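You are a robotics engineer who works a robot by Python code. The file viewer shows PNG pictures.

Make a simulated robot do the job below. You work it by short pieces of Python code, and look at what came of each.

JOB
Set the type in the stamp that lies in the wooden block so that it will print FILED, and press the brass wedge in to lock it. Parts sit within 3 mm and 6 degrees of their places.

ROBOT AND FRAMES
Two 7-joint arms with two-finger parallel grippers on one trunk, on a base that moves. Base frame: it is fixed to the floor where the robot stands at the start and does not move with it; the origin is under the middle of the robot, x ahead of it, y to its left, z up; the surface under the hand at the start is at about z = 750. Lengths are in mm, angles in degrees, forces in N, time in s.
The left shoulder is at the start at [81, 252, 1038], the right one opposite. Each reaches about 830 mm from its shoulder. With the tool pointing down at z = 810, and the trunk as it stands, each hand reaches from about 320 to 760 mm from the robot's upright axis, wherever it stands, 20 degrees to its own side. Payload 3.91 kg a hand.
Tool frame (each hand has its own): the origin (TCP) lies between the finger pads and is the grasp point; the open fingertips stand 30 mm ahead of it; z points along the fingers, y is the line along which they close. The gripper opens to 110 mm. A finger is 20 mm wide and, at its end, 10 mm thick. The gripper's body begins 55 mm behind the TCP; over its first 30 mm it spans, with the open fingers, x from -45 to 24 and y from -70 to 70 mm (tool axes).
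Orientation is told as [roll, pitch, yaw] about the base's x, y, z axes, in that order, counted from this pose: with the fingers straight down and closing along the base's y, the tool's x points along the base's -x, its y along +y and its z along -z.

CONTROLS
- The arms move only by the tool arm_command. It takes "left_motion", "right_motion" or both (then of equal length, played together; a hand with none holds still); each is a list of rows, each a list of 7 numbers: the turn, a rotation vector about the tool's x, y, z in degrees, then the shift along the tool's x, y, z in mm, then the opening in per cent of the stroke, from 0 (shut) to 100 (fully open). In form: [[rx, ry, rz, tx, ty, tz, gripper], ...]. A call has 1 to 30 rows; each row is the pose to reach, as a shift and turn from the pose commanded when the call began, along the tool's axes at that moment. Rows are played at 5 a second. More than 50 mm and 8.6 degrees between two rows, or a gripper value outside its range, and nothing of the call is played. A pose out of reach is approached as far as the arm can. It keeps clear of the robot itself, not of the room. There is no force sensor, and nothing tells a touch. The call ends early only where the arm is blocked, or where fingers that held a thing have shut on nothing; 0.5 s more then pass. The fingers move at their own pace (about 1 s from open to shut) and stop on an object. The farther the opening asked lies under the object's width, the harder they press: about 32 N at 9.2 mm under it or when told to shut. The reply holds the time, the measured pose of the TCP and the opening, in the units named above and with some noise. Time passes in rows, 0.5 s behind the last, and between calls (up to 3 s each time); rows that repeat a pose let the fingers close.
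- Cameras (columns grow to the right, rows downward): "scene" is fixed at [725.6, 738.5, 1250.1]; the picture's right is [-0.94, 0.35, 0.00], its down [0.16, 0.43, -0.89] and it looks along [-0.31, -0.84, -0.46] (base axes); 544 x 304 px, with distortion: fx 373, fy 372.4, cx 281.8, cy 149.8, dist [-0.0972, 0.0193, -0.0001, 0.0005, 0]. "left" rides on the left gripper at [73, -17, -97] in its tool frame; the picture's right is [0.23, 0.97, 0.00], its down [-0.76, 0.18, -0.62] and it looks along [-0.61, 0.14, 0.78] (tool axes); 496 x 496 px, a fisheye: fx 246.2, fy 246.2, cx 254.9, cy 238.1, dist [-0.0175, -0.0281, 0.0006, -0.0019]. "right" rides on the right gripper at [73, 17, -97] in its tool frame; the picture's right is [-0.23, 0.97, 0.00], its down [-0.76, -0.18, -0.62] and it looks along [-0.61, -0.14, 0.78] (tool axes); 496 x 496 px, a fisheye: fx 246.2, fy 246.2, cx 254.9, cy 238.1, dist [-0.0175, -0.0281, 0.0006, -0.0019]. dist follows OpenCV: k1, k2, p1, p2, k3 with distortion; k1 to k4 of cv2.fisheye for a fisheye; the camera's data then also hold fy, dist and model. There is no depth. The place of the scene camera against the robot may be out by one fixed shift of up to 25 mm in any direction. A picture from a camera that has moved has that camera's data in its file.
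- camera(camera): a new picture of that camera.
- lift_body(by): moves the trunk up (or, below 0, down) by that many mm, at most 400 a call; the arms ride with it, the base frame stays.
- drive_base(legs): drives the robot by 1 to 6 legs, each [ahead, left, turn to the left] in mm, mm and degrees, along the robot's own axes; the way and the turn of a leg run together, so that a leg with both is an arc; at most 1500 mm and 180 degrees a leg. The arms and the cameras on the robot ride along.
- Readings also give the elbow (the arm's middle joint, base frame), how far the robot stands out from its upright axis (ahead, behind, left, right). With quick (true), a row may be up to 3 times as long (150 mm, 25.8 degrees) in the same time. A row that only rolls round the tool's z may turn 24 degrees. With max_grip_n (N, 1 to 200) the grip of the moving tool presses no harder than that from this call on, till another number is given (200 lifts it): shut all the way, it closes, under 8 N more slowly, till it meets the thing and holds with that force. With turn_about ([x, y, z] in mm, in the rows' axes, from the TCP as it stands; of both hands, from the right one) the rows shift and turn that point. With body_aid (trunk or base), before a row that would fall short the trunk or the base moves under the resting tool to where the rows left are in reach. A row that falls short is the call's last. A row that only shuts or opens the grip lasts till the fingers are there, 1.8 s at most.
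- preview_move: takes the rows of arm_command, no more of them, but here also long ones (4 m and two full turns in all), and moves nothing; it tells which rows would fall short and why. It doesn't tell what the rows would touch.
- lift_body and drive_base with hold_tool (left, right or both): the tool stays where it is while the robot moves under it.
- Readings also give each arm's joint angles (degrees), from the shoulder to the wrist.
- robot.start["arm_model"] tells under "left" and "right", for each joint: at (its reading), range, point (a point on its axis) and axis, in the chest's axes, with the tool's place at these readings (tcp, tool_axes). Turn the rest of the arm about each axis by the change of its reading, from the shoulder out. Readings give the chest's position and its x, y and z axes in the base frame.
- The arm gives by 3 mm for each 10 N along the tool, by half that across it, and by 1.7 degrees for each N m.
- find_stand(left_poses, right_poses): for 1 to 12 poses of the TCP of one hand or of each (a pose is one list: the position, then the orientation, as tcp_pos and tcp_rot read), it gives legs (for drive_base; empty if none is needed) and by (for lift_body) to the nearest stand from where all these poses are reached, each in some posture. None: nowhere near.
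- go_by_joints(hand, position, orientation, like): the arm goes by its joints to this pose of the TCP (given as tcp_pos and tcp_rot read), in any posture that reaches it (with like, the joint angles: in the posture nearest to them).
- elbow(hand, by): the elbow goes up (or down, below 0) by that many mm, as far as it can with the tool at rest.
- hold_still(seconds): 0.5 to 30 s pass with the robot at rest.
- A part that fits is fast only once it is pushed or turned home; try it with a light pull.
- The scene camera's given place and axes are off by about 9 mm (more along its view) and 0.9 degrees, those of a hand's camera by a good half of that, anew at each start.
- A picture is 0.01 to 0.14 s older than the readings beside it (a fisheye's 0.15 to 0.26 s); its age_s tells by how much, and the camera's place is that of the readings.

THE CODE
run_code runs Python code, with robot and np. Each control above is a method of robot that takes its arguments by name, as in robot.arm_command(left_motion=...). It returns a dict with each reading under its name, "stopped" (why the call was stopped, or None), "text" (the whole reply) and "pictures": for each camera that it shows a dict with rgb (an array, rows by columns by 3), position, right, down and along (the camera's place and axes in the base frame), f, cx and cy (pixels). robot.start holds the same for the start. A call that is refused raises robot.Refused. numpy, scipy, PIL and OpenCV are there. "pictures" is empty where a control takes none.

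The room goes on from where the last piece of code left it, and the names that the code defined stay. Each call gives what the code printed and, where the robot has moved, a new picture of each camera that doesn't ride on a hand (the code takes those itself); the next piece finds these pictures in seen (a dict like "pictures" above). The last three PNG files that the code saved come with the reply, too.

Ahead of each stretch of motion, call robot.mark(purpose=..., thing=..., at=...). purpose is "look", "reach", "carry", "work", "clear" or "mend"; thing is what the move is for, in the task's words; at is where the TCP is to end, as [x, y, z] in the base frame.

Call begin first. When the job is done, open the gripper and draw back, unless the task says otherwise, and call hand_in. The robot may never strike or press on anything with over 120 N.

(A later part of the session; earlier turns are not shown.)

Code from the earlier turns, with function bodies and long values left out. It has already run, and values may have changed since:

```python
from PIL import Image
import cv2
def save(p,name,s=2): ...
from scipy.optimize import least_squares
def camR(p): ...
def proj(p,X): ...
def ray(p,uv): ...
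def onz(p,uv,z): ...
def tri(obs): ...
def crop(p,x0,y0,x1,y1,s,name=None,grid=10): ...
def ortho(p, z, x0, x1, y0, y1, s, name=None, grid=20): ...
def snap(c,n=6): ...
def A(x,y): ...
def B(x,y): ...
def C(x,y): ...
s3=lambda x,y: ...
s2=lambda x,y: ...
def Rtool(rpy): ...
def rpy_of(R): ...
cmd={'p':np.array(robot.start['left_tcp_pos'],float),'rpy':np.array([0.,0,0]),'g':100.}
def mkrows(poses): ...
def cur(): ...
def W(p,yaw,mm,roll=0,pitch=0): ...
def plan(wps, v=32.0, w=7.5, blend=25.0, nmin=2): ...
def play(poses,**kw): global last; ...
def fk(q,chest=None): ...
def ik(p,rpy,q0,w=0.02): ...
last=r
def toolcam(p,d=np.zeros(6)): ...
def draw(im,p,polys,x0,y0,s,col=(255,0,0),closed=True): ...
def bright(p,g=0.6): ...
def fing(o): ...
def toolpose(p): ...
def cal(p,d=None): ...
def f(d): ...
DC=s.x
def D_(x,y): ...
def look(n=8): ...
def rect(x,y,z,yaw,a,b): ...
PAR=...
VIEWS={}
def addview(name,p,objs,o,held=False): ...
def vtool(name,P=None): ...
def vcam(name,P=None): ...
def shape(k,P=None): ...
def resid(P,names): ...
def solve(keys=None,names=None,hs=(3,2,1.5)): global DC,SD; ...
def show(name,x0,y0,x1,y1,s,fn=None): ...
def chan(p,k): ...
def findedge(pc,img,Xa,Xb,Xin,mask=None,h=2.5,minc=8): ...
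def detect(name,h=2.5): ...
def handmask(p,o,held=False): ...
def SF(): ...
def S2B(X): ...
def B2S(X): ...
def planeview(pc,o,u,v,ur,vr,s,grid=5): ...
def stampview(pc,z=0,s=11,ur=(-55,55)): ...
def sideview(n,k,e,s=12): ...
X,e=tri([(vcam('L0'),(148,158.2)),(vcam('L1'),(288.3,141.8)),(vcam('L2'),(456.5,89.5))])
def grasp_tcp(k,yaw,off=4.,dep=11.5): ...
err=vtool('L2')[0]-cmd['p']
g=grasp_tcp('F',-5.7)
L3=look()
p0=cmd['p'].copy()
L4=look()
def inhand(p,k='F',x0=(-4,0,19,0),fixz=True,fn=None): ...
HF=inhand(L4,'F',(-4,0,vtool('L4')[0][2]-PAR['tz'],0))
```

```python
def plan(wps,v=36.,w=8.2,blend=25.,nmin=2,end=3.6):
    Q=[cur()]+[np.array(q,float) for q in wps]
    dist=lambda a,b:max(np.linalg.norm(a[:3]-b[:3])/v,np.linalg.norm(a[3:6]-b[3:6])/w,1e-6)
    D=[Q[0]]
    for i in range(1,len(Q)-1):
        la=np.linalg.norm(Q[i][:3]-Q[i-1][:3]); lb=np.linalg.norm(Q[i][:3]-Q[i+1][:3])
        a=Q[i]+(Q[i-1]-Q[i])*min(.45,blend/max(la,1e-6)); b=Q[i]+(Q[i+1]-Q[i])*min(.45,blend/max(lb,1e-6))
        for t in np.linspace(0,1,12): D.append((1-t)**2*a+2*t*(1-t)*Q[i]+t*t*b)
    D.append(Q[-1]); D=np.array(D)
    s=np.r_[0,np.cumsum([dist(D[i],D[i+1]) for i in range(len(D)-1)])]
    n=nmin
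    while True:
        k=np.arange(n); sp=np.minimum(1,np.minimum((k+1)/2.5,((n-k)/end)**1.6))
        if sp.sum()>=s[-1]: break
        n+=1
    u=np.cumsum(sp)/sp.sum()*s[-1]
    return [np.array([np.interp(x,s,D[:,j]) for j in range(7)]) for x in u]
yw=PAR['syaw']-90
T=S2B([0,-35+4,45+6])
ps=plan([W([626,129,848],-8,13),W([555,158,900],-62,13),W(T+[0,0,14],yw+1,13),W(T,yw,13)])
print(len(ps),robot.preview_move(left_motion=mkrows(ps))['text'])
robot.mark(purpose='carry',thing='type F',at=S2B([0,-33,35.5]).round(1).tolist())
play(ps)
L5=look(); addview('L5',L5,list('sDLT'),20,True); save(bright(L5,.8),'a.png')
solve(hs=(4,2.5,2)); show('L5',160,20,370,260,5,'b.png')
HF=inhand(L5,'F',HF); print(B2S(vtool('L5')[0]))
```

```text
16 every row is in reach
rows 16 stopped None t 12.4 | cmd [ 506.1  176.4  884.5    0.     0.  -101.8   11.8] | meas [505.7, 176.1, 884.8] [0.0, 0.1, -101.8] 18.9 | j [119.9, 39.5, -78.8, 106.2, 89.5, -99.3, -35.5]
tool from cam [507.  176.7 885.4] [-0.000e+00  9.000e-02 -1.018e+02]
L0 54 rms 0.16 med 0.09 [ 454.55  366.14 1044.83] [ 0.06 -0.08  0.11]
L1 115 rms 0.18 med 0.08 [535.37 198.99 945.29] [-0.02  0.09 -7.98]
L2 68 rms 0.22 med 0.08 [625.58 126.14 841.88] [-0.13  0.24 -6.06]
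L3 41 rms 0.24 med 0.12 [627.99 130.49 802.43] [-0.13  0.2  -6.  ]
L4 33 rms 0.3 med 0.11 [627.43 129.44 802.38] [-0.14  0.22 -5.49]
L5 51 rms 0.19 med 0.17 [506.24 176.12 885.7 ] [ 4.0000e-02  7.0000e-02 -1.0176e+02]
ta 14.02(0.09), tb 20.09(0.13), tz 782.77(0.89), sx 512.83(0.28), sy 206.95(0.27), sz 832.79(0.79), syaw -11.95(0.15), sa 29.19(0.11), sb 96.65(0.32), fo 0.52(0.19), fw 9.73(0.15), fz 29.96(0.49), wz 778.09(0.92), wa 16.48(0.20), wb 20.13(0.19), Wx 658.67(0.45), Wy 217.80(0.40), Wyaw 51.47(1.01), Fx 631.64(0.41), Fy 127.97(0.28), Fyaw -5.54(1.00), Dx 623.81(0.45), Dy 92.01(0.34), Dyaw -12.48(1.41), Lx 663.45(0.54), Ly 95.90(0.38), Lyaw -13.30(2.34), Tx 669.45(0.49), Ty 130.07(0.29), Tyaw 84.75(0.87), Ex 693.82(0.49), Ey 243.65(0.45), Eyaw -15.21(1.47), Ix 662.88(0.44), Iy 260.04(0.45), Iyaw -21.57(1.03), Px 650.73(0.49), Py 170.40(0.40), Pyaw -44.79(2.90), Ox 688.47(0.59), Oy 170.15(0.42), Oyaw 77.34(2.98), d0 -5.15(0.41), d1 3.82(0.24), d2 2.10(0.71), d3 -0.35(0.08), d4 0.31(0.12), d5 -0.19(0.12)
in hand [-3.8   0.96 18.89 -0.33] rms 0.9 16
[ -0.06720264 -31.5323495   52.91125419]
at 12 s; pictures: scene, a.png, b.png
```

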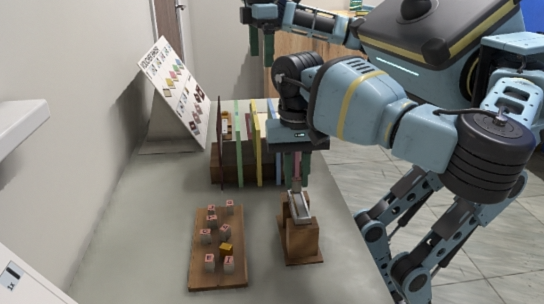

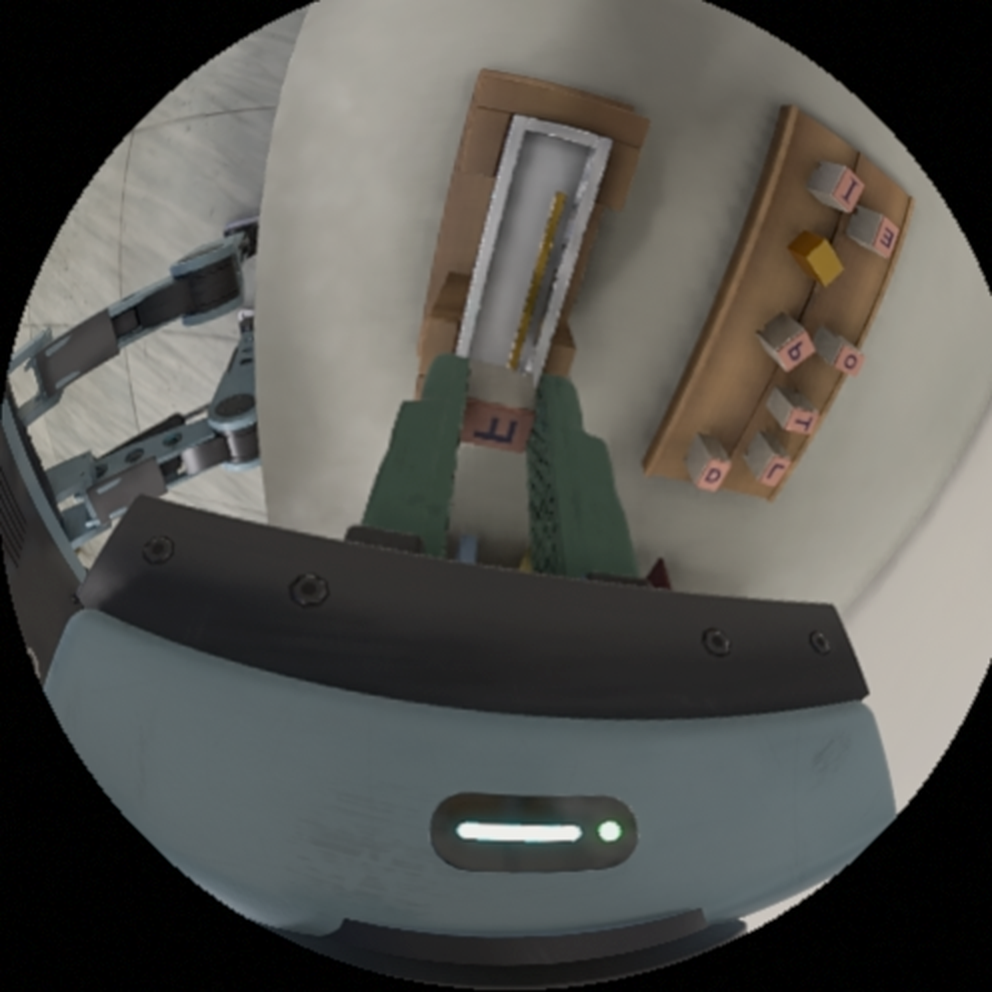

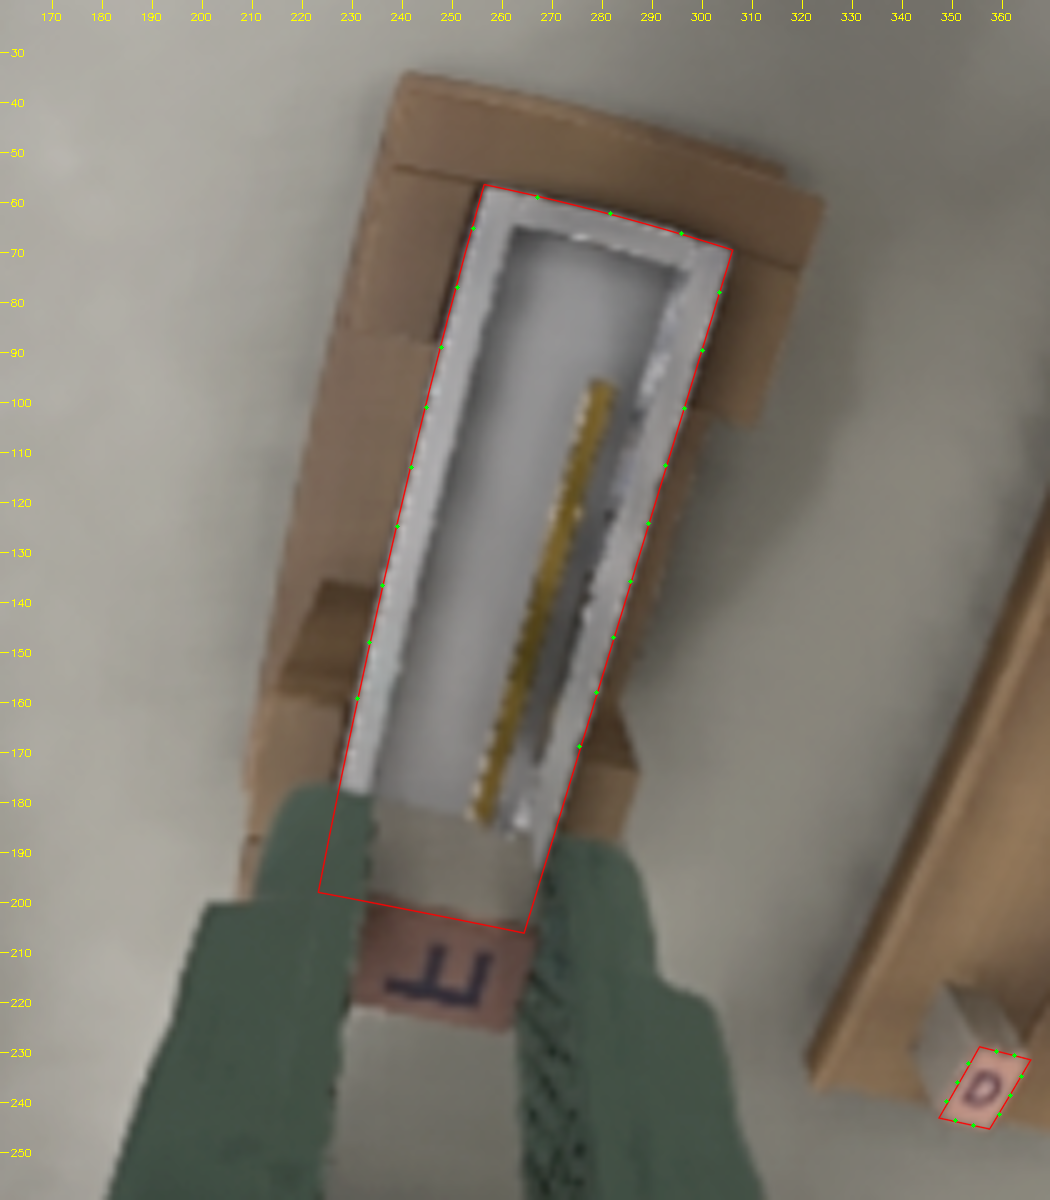

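```python
VIEWS['L5']['objs']=list('sDLTIEWPO'); solve(hs=(2.5,2))
def heldview(n,H,k='F',box=(205,145,295,235),s=12):
    p=VIEWS[n]['p']; tc=toolcam(p,DC); a_,b_,h=(PAR['wa'],20,20.5) if k=='W' else (14,20,26)
    top=rect(H[0],H[1],H[2],H[3],a_,b_); bot=top+[0,0,h]
    im=crop(bright(p,.7),*box,s); draw(im,tc,[top,[top[1],top[2],bot[2],bot[1]]],box[0],box[1],s)
    draw(im,vcam(n),[S2B(rect(0,0,0,0,21.2,88.6))],box[0],box[1],s,(0,255,255)); return im
Image.fromarray(heldview('L5',(-4,0,19.6,0))).save('a.png')
Image.fromarray(np.vstack([stampview(bright(vcam('L5'),.8),z,12) for z in(0,-7,-10)])).save('b.png')
Image.fromarray(np.hstack([sideview('L5','I',3),sideview('L5','E',3),sideview('L5','W',2),sideview('L5','L',3)])).save('c.png')
print(B2S(vtool('L5')[0]))
X,e=tri([(vcam('L0'),(148,158.2)),(vcam('L1'),(288.3,141.8)),(vcam('L2'),(456.5,89.5)),(vcam('L5'),(280.6,95.7))]); print('rib end',B2S(X),e)
```

```text
L0 54 rms 0.15 med 0.08 [ 454.48  366.13 1044.76] [ 0.06 -0.07  0.1 ]
L1 115 rms 0.17 med 0.07 [535.27 198.97 945.22] [-0.02  0.1  -7.98]
L2 68 rms 0.22 med 0.08 [625.54 126.13 841.93] [-0.12  0.24 -6.07]
L3 41 rms 0.25 med 0.12 [628.12 130.52 802.44] [-0.13  0.2  -6.02]
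L4 33 rms 0.31 med 0.13 [627.51 129.42 802.4 ] [-0.13  0.23 -5.5 ]
L5 101 rms 0.2 med 0.14 [506.24 176.15 885.74] [ 2.0000e-02  4.0000e-02 -1.0172e+02]
ta 14.02(0.08), tb 20.05(0.12), tz 783.28(0.84), sx 512.82(0.28), sy 206.95(0.27), sz 832.82(0.78), syaw -12.00(0.15), sa 29.19(0.11), sb 96.64(0.31), fo 0.53(0.19), fw 9.74(0.15), fz 29.96(0.49), wz 778.43(0.85), wa 16.36(0.18), wb 20.06(0.17), Wx 658.69(0.41), Wy 217.62(0.34), Wyaw 51.35(0.93), Fx 631.43(0.40), Fy 127.92(0.28), Fyaw -5.55(0.99), Dx 623.55(0.43), Dy 92.04(0.33), Dyaw -12.63(1.40), Lx 663.16(0.52), Ly 95.90(0.38), Lyaw -13.45(2.33), Tx 669.18(0.47), Ty 129.99(0.29), Tyaw 84.71(0.90), Ex 693.73(0.47), Ey 243.36(0.41), Eyaw -15.05(1.33), Ix 662.84(0.42), Iy 259.68(0.40), Iyaw -21.68(0.95), Px 650.51(0.43), Py 170.32(0.32), Pyaw -43.95(1.90), Ox 688.46(0.52), Oy 169.88(0.36), Oyaw 77.99(1.96), d0 -4.86(0.34), d1 3.88(0.24), d2 2.17(0.71), d3 -0.36(0.07), d4 0.20(0.08), d5 -0.12(0.11)
[-3.59494603e-02 -3.14936701e+01  5.29263189e+01]
rib end [ 5.10682311 26.9900539  -6.80401354] [array([-0.2,  0.3]), array([ 0.4, -0.3]), array([-0.3,  0.5]), array([-0.9,  0.2])]
at 12 s; pictures: a.png, b.png, c.png
```

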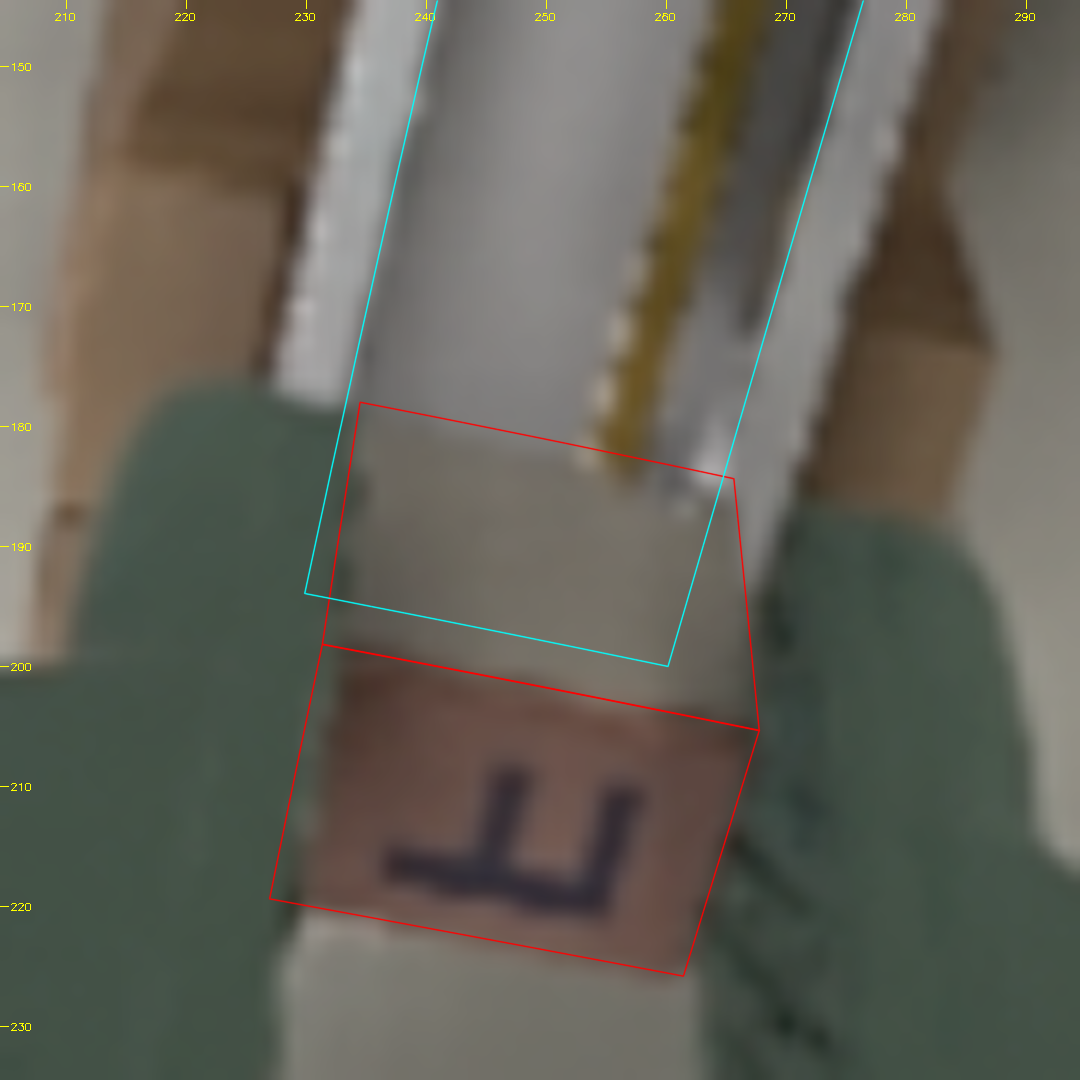

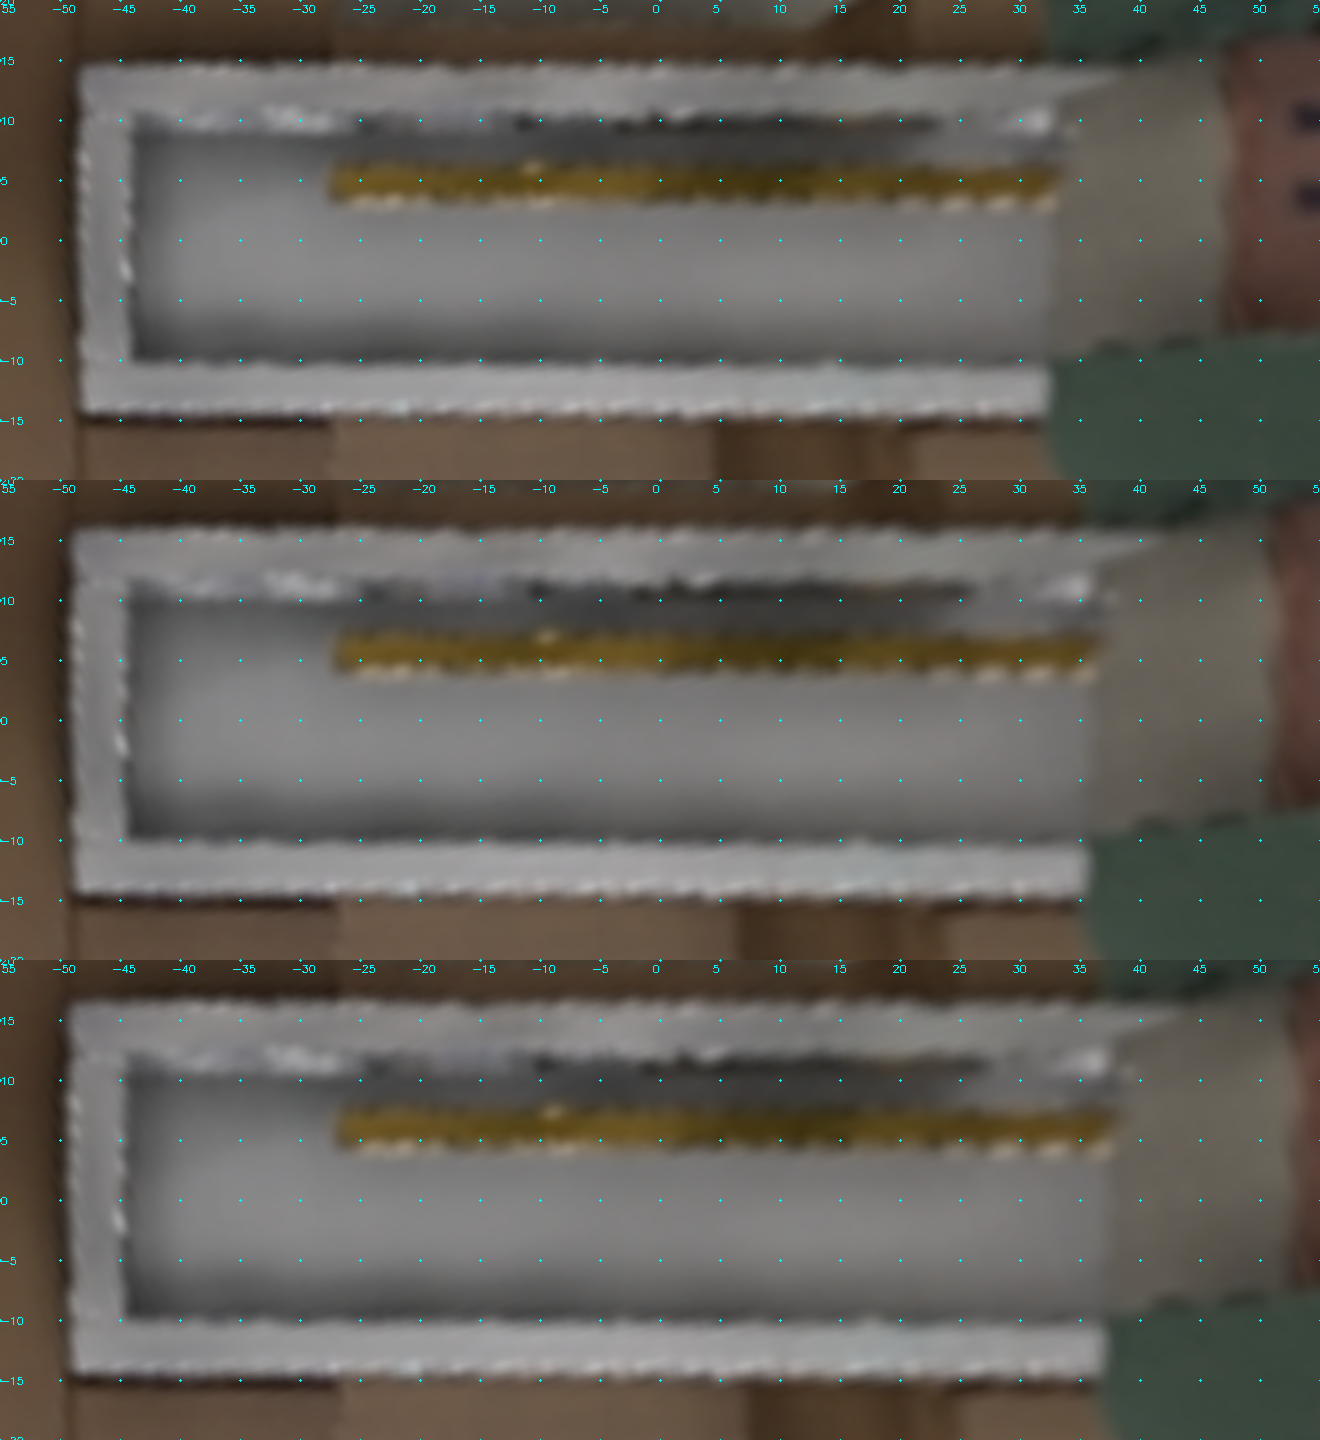

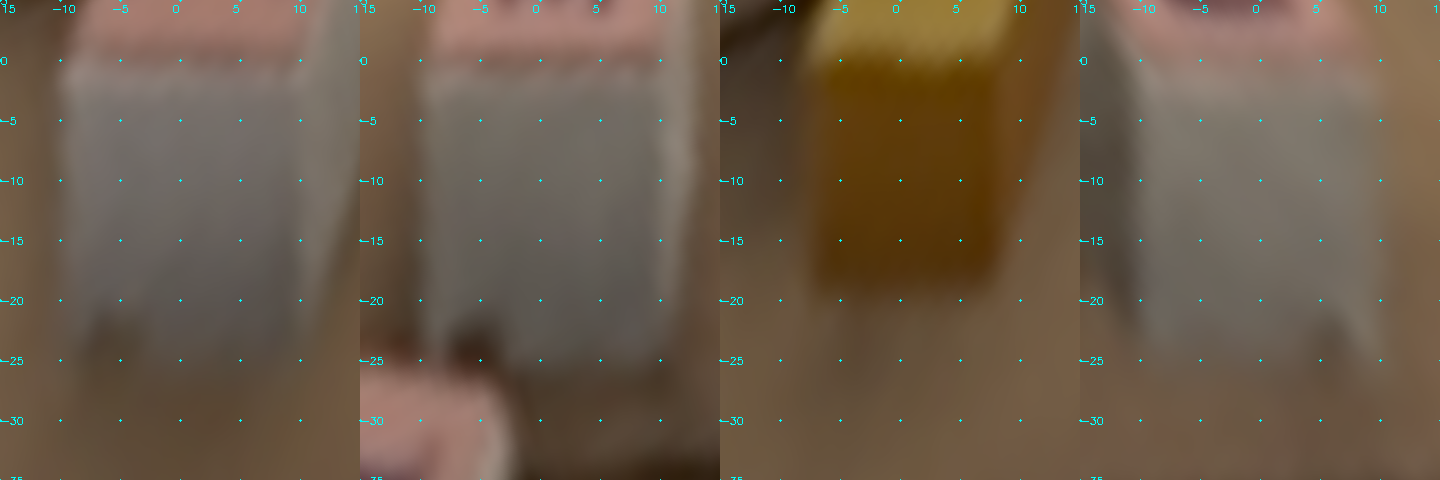

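```python
NV=[5]
def view(objs,held=False,o=None,stampfree=False,hs=(5,3,2)):
    NV[0]+=1; n='L%d'%NV[0]; p=look(); addview(n,p,list(objs),o or last['left_opening'],held)
    solve(keys=[n+'_%d'%i for i in range(6)],names=[n],hs=hs)
    t,R=vtool(n); print(n,'in stamp frame',B2S(t).round(2),'yaw rel',round(rpy_of(R)[2]-PAR['syaw'],2),'err vs cmd',(t-cmd['p']).round(2),'vs readings',(t-VIEWS[n]['t']).round(2)); return n
def dS(d): return SF()[1]@np.array(d,float)
robot.mark(purpose='carry',thing='type F',at=S2B([0,-33,35]).round(1).tolist())
play(plan([W(cmd['p']+dS([-.1,.3,-13.5]),-102.0,13)],v=9,end=2.5))
n=view('sDLTIEWPO',True); Image.fromarray(heldview(n,(-4.2,0,19.2,0))).save('a.png')
```

```text
rows 4 stopped None t 13.4 | cmd [ 506.   176.7  871.     0.     0.  -102.    11.8] | meas [506.8, 175.9, 870.3] [0.1, 0.2, -101.7] 18.9 | j [119.4, 39.8, -80.5, 106.3, 88.5, -97.5, -35.5]
tool from cam [507.3 175.9 870.4] [ 3.0000e-02  1.8000e-01 -1.0171e+02]
L6 99 rms 0.27 med 0.22 [506.22 176.13 871.71] [ 9.0000e-02  1.1000e-01 -1.0179e+02]

L6 in stamp frame [ -0.05 -31.52  38.89] yaw rel -89.79 err vs cmd [ 0.18 -0.57  0.68] vs readings [-0.84  0.21  1.37]
at 13 s; pictures: scene, a.png
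```

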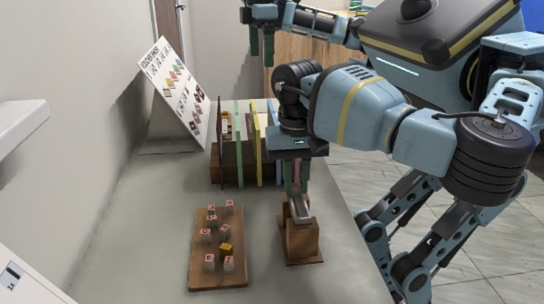

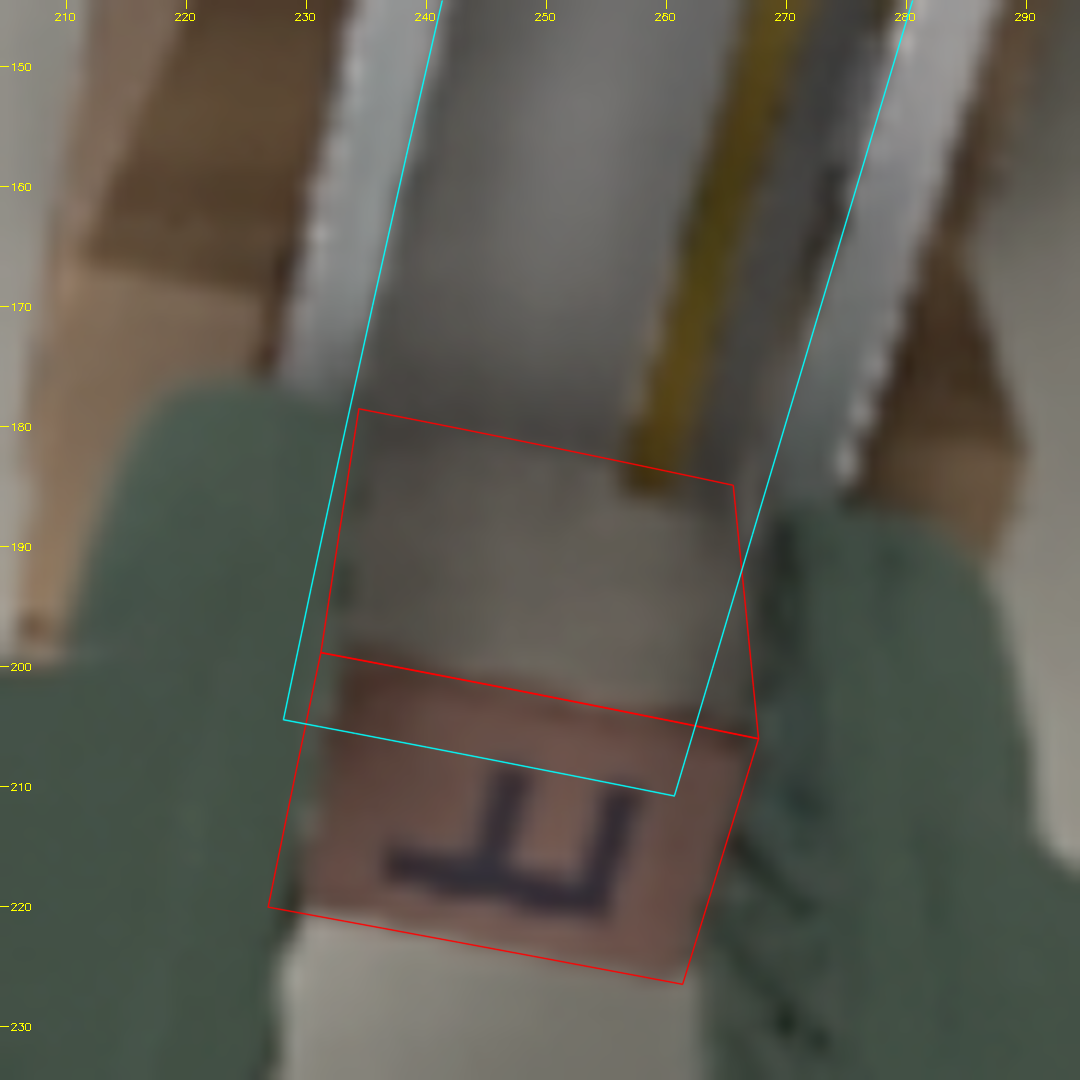

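```python
p0=cmd['p'].copy()
play([W(p0+dS([0,-1.5,-2.5]),-102,13),W(p0+dS([0,-1.8,-5.2]),-102,13)])
n=view('sDLTIEWPO',True); Image.fromarray(heldview(n,(-4.0,0,19.2,0))).save('a.png')
```

```text
rows 2 stopped None t 14.2 | cmd [ 505.7  174.9  865.8    0.     0.  -102.    11.8] | meas [505.6, 175.4, 868.6] [0.2, 0.1, -101.7] 18.9 | j [119.1, 39.7, -80.5, 106.4, 88.2, -97.3, -35.5]
tool from cam [505.6 174.8 868.7] [   0.23    0.14 -101.73]
L7 99 rms 0.21 med 0.09 [505.91 175.6  867.93] [ 1.0000e-02  1.1000e-01 -1.0182e+02]

L7 in stamp frame [ -0.24 -32.1   35.11] yaw rel -89.82 err vs cmd [0.25 0.66 2.1 ] vs readings [ 0.3   0.5  -0.71]
at 14 s; pictures: scene, a.png
```

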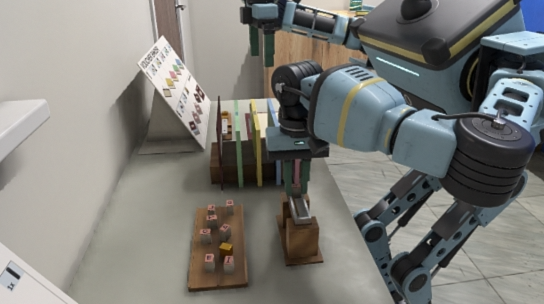

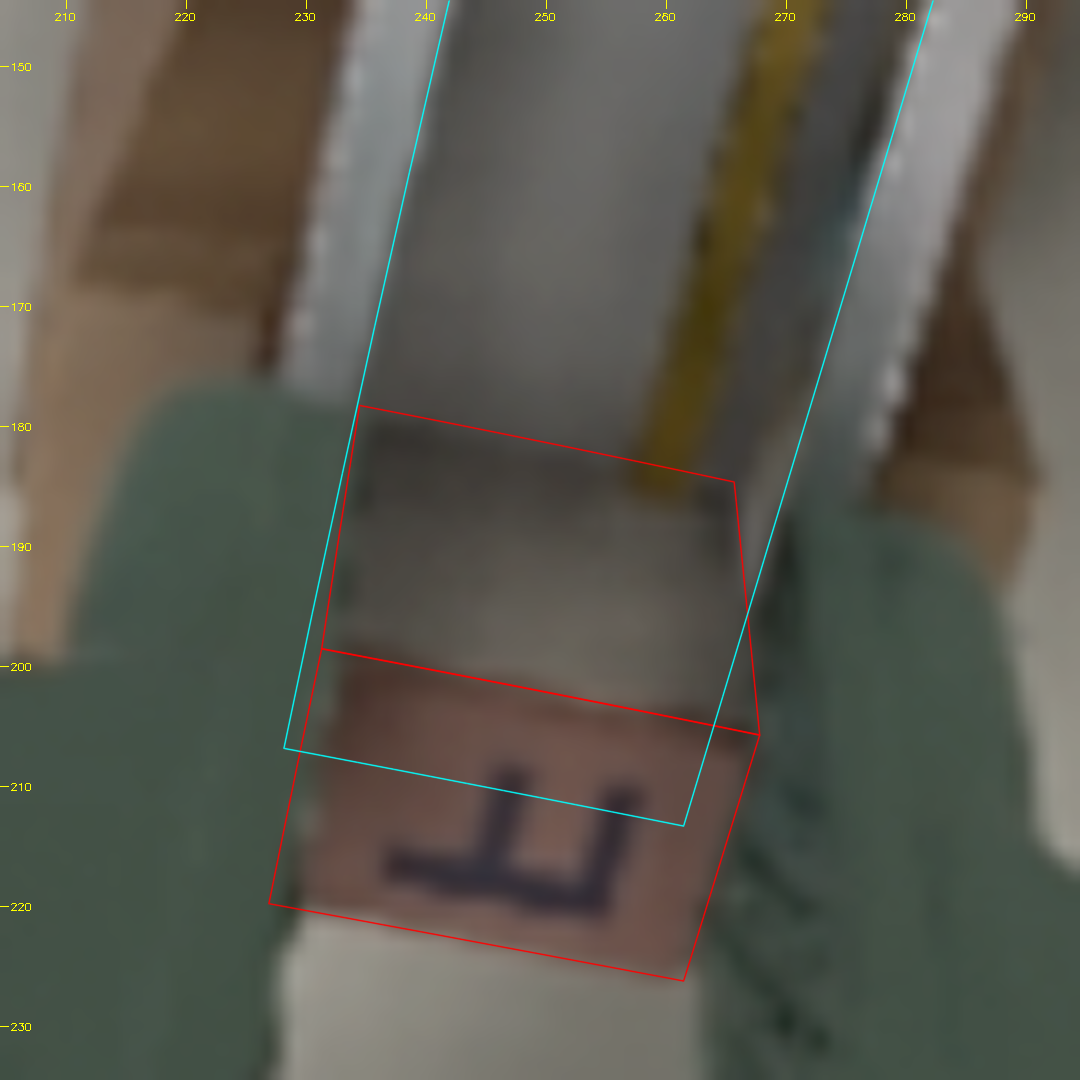

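```python
p0=cmd['p'].copy()
play([W(p0+dS([0.1,-1.1,1.3]),-102,13)])
n=view('sDLTIEWPO',True); HF=inhand(VIEWS[n]['p'],'F',(-4,0,19.2,0))
```

```text
rows 1 stopped None t 14.9 | cmd [ 505.5  173.8  867.1    0.     0.  -102.    11.8] | meas [505.5, 174.9, 868.6] [0.1, 0.2, -101.7] 18.9 | j [119.1, 39.6, -80.5, 106.4, 88.2, -97.4, -35.3]
tool from cam [506.6 175.8 869.1] [   0.21    0.26 -101.64]
L8 99 rms 0.21 med 0.16 [505.86 175.18 868.06] [-7.000e-02  1.400e-01 -1.018e+02]

L8 in stamp frame [ -0.2  -32.52  35.25] yaw rel -89.8 err vs cmd [0.33 1.33 0.93] vs readings [-0.2  -0.17 -0.81]
in hand [-3.98  0.87 19.2   0.13] rms 0.77 16
at 15 s; pictures: scene
```

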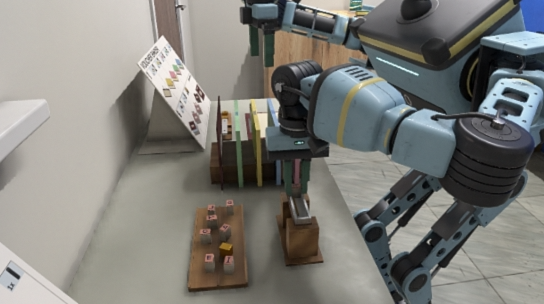

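```python
p0=cmd['p'].copy()
robot.mark(purpose='clear',thing='type F',at=(p0+[0,0,26]).round(1).tolist())
play([W(p0,-102,28)])
PAR.update(Fx=S2B([0,-36.5,0])[0],Fy=S2B([0,-36.5,0])[1],Fyaw=-102.,Fz=PAR['sz']+16)
PLACED={}
_shape0=shape
def shape(k,P=None):
    P=P or PAR
    if len(k)==2: return rect(P[k+'x'],P[k+'y'],P[k+'z'],P[k+'yaw'],*((P['wa'],P['wb']) if k[0]=='W' else (P['ta'],P['tb'])))
    return _shape0(k,P)
PAR.update(Fx=631.43,Fy=127.92,Fyaw=-5.55); PAR.pop('Fz')
def setplaced(k,ys,z=16): X=S2B([0,ys,z]); PAR.update({k+'px':X[0],k+'py':X[1],k+'pz':X[2],k+'pyaw':PAR['syaw']-90})
setplaced('F',-36.5)
n=view('sDLTIEWPO',True); H=inhand(VIEWS[n]['p'],'F',(-4,0,19.2,0)); t,R=vtool(n); print('F top in stamp frame',B2S(t+R@H[:3]).round(2))
Image.fromarray(heldview(n,H)).save('b.png')
yI=PAR['Iyaw']; g=grasp_tcp('I',yI)
robot.mark(purpose='reach',thing='type I',at=g.round(1).tolist())
ps=plan([W(p0+[0,0,34],-102,28),W([600,228,892],-55,28),W(g+[0,0,38],yI-1,28),W(g+[0,0,20],yI,28)],blend=15)
play(ps)
n=view('IEWTL'); show(n,100,100,340,300,5,'a.png'); print(grasp_tcp('I',yI))
```

```text
rows 1 stopped None t 15.4 | cmd [ 505.5  173.8  867.1    0.     0.  -102.    25.5] | meas [505.5, 173.6, 865.9] [0.1, 0.1, -102.4] 28.2 | j [118.9, 39.6, -80.6, 106.5, 88.0, -97.2, -35.9]
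tool from cam [507.  173.9 865.9] [   0.12    0.2  -102.35]
L9 99 rms 0.22 med 0.17 [505.89 174.93 865.53] [-7.0000e-02  1.5000e-01 -1.0236e+02]

L9 in stamp frame [ -0.12 -32.76  32.72] yaw rel -90.36 err vs cmd [ 0.36  1.08 -1.59] vs readings [-0.33  1.17 -0.36]
in hand [-5.32  0.62 19.2   0.14] rms 0.37 16
F top in stamp frame [  0.44 -38.04  13.5 ]
rows 14 stopped None t 18.5 | cmd [659.1 261.2 821.8   0.    0.  -21.7  25.5] | meas [657.8, 260.1, 821.9] [0.1, 0.1, -21.9] 28.2 | j [117.0, 30.6, -81.5, 62.8, 82.5, -92.0, 9.9]
tool from cam [657.4 260.1 822.9] [  0.13   0.14 -21.74]
L10 42 rms 0.48 med 0.26 [658.94 259.51 824.91] [-2.000e-02  0.000e+00 -2.182e+01]

L10 in stamp frame [132.    81.79  -7.91] yaw rel -9.83 err vs cmd [-0.18 -1.65  3.13] vs readings [ 1.32 -0.58  2.53]
[659.12723859 261.15666555 801.77779684]
at 19 s; pictures: scene, b.png, a.png
```

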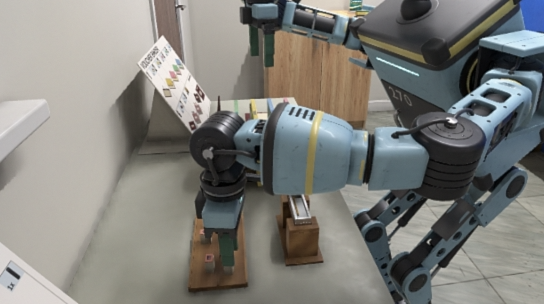

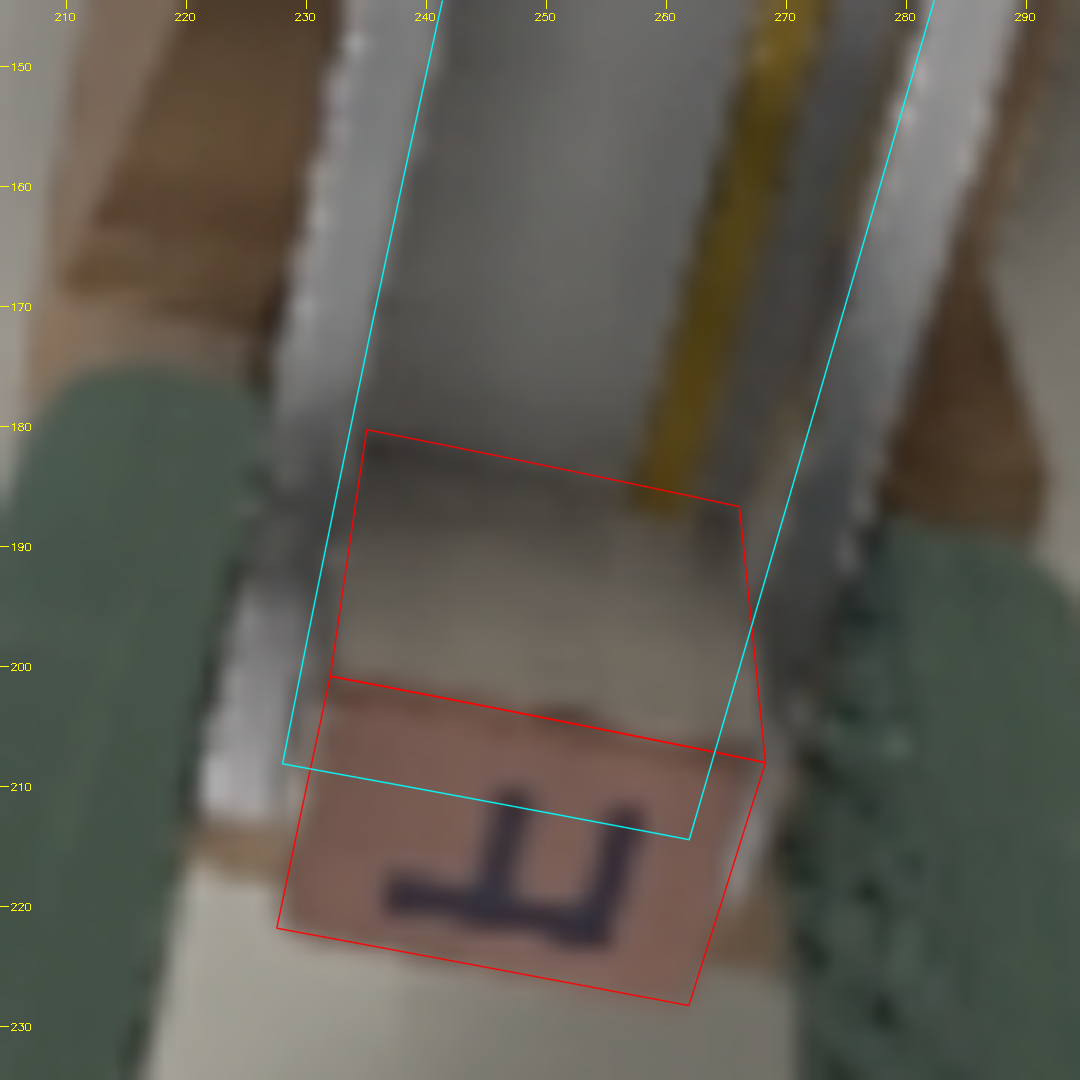

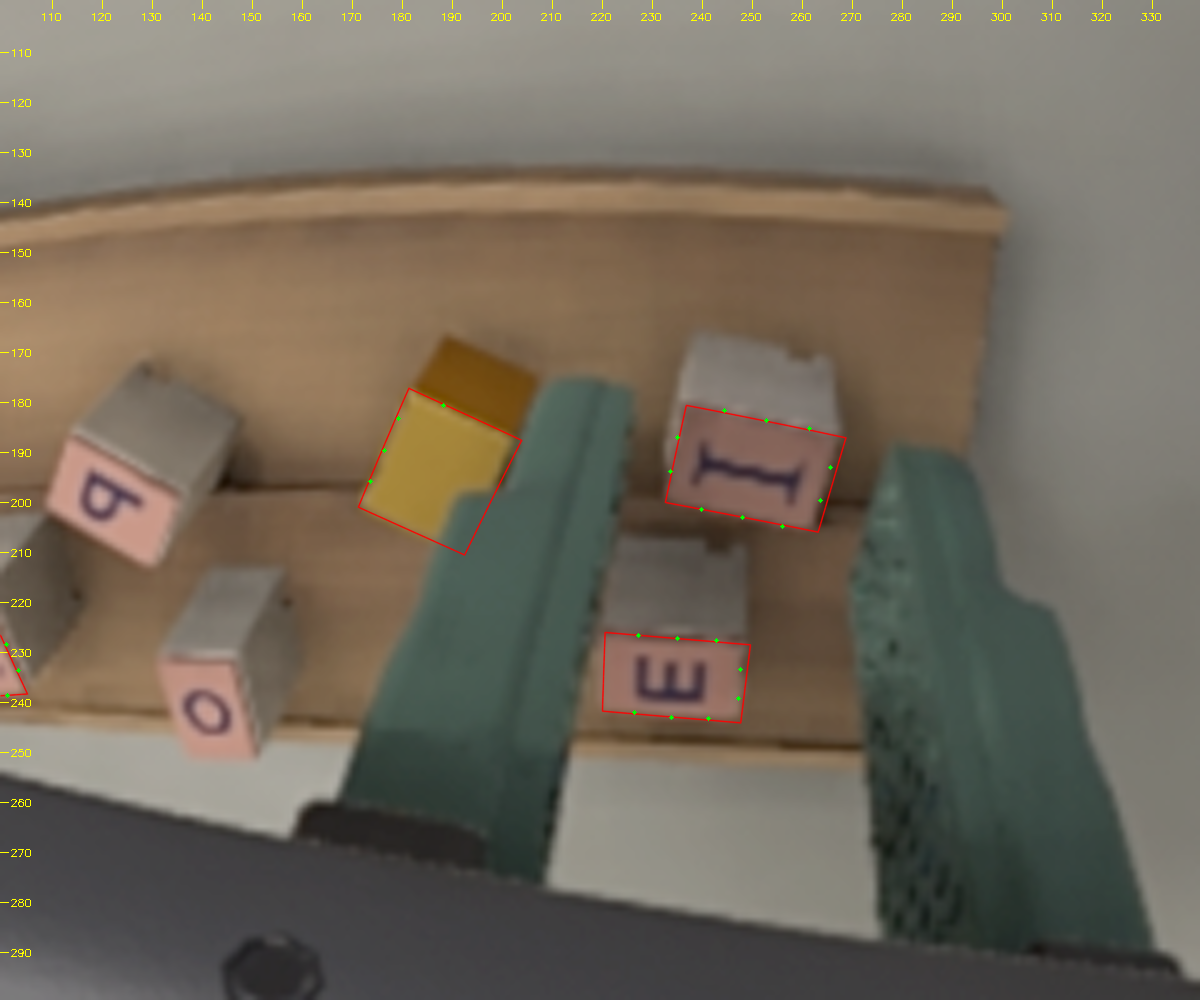

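```python
del VIEWS['L10']
n=view('IEWPO'); print(grasp_tcp('I',yI))
```

```text
tool from cam [657.4 260.1 822.9] [  0.13   0.14 -21.74]
L11 42 rms 0.5 med 0.24 [659.24 259.48 824.52] [ 5.000e-02  2.000e-02 -2.179e+01]

L11 in stamp frame [132.3   81.82  -8.29] yaw rel -9.79 err vs cmd [ 0.11 -1.68  2.75] vs readings [ 1.62 -0.61  2.14]
[659.12723859 261.15666555 801.77779684]
at 19 s; pictures: none, as the robot has not moved
```

```python
import time
for k in [k for k in PAR if k.startswith('L10_')]: PAR.pop(k)
def gsolve(names,hs=(2,)):
    objs=set(o for n in names for o in VIEWS[n]['objs'])
    keys=['ta','tb','tz','sa','sb','fo','fw','fz','wz','wa','wb']+['d%d'%i for i in range(6)]
    keys+=[o+a for o in sorted(objs) for a in('x','y','z','yaw') if o+a in PAR]+[n+'_%d'%i for n in names for i in range(6)]
    solve(keys,names,hs)
    for n in names: print(n,'vs readings',(vtool(n)[0]-VIEWS[n]['t']).round(1),'vs cmd',(vtool(n)[0]-VIEWS[n]['p']['cmd'][:3]).round(1) if 'cmd' in VIEWS[n]['p'] else '')
t0=time.time(); gsolve(['L0','L1','L2','L3','L5','L6','L8','L11']); print(time.time()-t0)
print(grasp_tcp('I',PAR['Iyaw']))
```

```text
L0 54 rms 0.15 med 0.09 [ 454.08  366.2  1044.44] [0.12 0.03 0.07]
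L1 115 rms 0.19 med 0.11 [535.15 199.05 944.67] [ 0.03  0.15 -7.94]
L2 68 rms 0.22 med 0.13 [625.48 126.41 841.55] [-0.12  0.25 -6.07]
L3 41 rms 0.26 med 0.11 [627.97 130.65 802.09] [-0.13  0.22 -6.03]
L5 101 rms 0.17 med 0.11 [506.47 176.14 885.46] [ 5.0000e-02  6.0000e-02 -1.0165e+02]
L6 99 rms 0.2 med 0.16 [506.42 176.25 871.45] [   0.11    0.11 -101.75]
L8 99 rms 0.18 med 0.12 [506.07 175.15 867.72] [-4.0000e-02  1.7000e-01 -1.0173e+02]
L11 42 rms 0.38 med 0.17 [658.82 259.99 823.84] [  0.09   0.06 -21.8 ]
ta 14.14(0.07), tb 19.95(0.09), tz 782.00(0.76), sa 29.09(0.09), sb 96.35(0.30), fo 0.39(0.18), fw 9.69(0.14), fz 29.95(0.49), wz 776.91(0.77), wa 16.11(0.16), wb 20.03(0.17), d0 -5.20(0.27), d1 4.02(0.20), d2 2.66(0.65), d3 -0.21(0.06), d4 0.19(0.06), d5 -0.31(0.09), Dx 624.11(0.35), Dy 92.18(0.34), Dyaw -12.44(1.15), Ex 693.69(0.39), Ey 243.88(0.32), Eyaw -14.44(1.05), Fx 631.89(0.33), Fy 128.21(0.28), Fyaw -5.41(0.97), Ix 662.70(0.33), Iy 259.99(0.29), Iyaw -21.67(0.78), Lx 663.80(0.42), Ly 96.28(0.36), Lyaw -13.50(1.67), Ox 688.69(0.40), Oy 170.35(0.31), Oyaw 78.76(1.14), Px 650.78(0.33), Py 170.65(0.28), Pyaw -43.84(1.06), Tx 669.61(0.39), Ty 130.49(0.30), Tyaw 84.90(0.94), Wx 658.96(0.33), Wy 218.11(0.27), Wyaw 51.45(0.84), sx 512.86(0.20), sy 206.69(0.23), sz 831.87(0.73), syaw -11.77(0.12)
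L0 vs readings [-0.4  0.2 -0.3] vs cmd 
L1 vs readings [-0.1  0.2 -1.2] vs cmd 
L2 vs readings [-0.5  0.4  0.1] vs cmd [-0.5 -1.6 -0.4]
L3 vs readings [ 0.4 -0.5 -0.4] vs cmd [0.1 0.4 0.3]
L5 vs readings [ 0.1 -0.2  0.4] vs cmd [ 0.4 -0.2  0.9]
L6 vs readings [-0.6  0.3  1.1] vs cmd [ 0.4 -0.4  0.4]
L8 vs readings [ 0.  -0.2 -1.1] vs cmd [0.5 1.3 0.6]
L11 vs readings [ 1.2 -0.1  1.5] vs cmd [-0.3 -1.2  2.1]
6.113630771636963
[658.97961836 261.47169226 800.502635  ]
at 19 s; pictures: none, as the robot has not moved
```

```python
def grab(k,yaw,o,corr=(0,0,0),off=4.,dep=11.,close=13):
    g=grasp_tcp(k,yaw,off,dep)+corr
    ps=plan([W(g,yaw,o)],v=14,end=2.8)+[W(g,yaw,close)]
    play(ps)
robot.mark(purpose='reach',thing='type I',at=grasp_tcp('I',-21.7,4,11).round(1).tolist())
grab('I',-21.6,28,(0.1,0.2,0))
n=view('EWPO',True); HI=inhand(VIEWS[n]['p'],'F',(-4,0,vtool(n)[0][2]-PAR['tz'],0)); Image.fromarray(heldview(n,HI*[1,0,1,0])).save('a.png')
```

```text
rows 5 stopped None t 20.1 | cmd [659.1 261.7 801.    0.    0.  -21.6  11.8] | meas [660.6, 262.7, 802.2] [0.1, 0.1, -21.4] 19.2 | j [115.1, 30.2, -81.6, 61.6, 81.4, -90.1, 9.5]
tool from cam [660.6 262.3 804. ] [  0.12   0.06 -21.27]
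L12 25 rms 0.32 med 0.09 [659.64 263.08 801.62] [  0.17   0.14 -21.34]

L12 in stamp frame [132.18  85.14 -30.25] yaw rel -9.57 err vs cmd [0.56 1.41 0.62] vs readings [-0.98  0.57 -1.45]
in hand [-3.74  0.6  19.62  1.81] rms 0.68 13
at 20 s; pictures: scene, a.png
```

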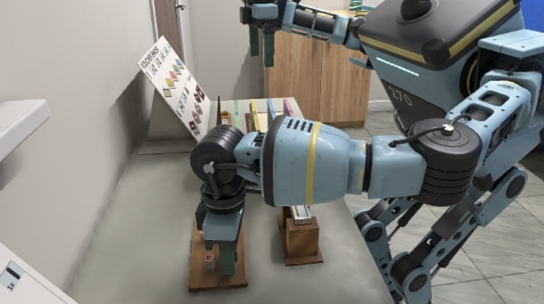

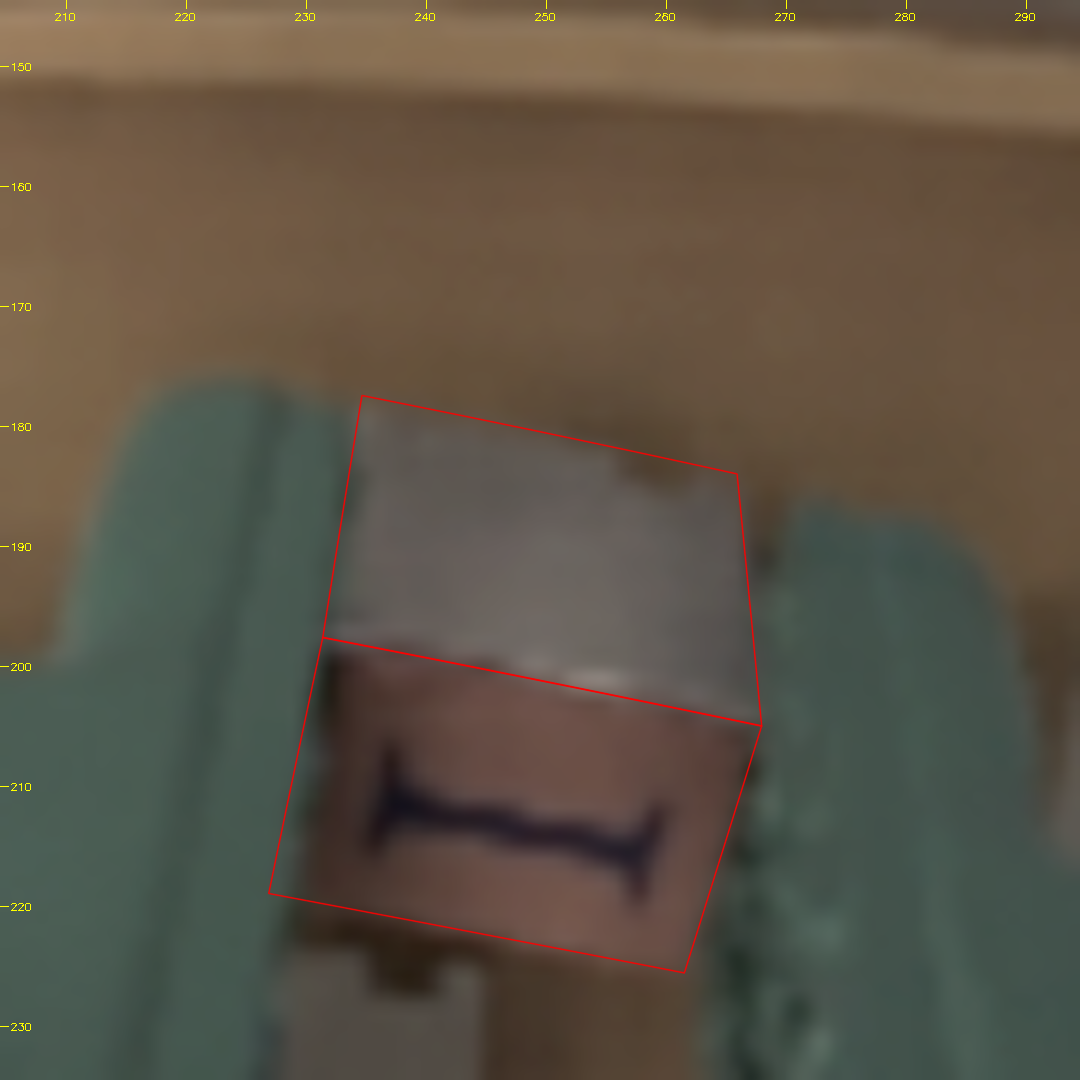

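```python
def carry(k,ys,H,via,gap=3.,hov=4.5):
    yw=PAR['syaw']-90; zt=H[2]+25.3; y0=cmd['rpy'][2]
    T=S2B([0,ys+gap-H[0],zt+hov]); o=cmd['g']*1.1
    robot.mark(purpose='carry',thing='type '+k,at=S2B([0,ys-H[0],zt-9.5]).round(1).tolist())
    ps=plan([W(cmd['p']+[-1,0,44],y0+(yw-y0)*.03,o),W(via,y0+(yw-y0)*.58,o),W(T+dS([2,5,14]),yw+(y0-yw)*.01,o),W(T,yw,o)])
    play(ps)
carry('I',-22.5,HI,[575,222,897])
n=view('sDLTEWPO',True); HI=inhand(VIEWS[n]['p'],'F',HI*[1,0,1,0]); Image.fromarray(heldview(n,HI*[1,0,1,0])).save('a.png'); save(bright(VIEWS[n]['p'],.8),'b.png')
crop(snap('scene',10),275,165,325,235,14,'c.png');
```

```text
rows 14 stopped None t 23.3 | cmd [ 509.6  191.3  881.3    0.     0.  -101.8   11.8] | meas [509.4, 191.8, 880.5] [-0.3, 0.2, -101.5] 19.2 | j [119.5, 41.6, -79.0, 105.6, 89.3, -99.1, -37.9]
tool from cam [510.3 192.1 881.4] [  -0.25    0.17 -101.6 ]
L13 87 rms 0.29 med 0.15 [510.27 193.52 881.44] [  -0.23    0.27 -101.54]

L13 in stamp frame [  0.15 -13.42  49.56] yaw rel -89.77 err vs cmd [0.62 2.26 0.14] vs readings [0.42 1.57 0.48]
in hand [-3.58  0.98 19.63 -0.91] rms 1.07 11
at 23 s; pictures: scene, a.png, b.png, c.png
```

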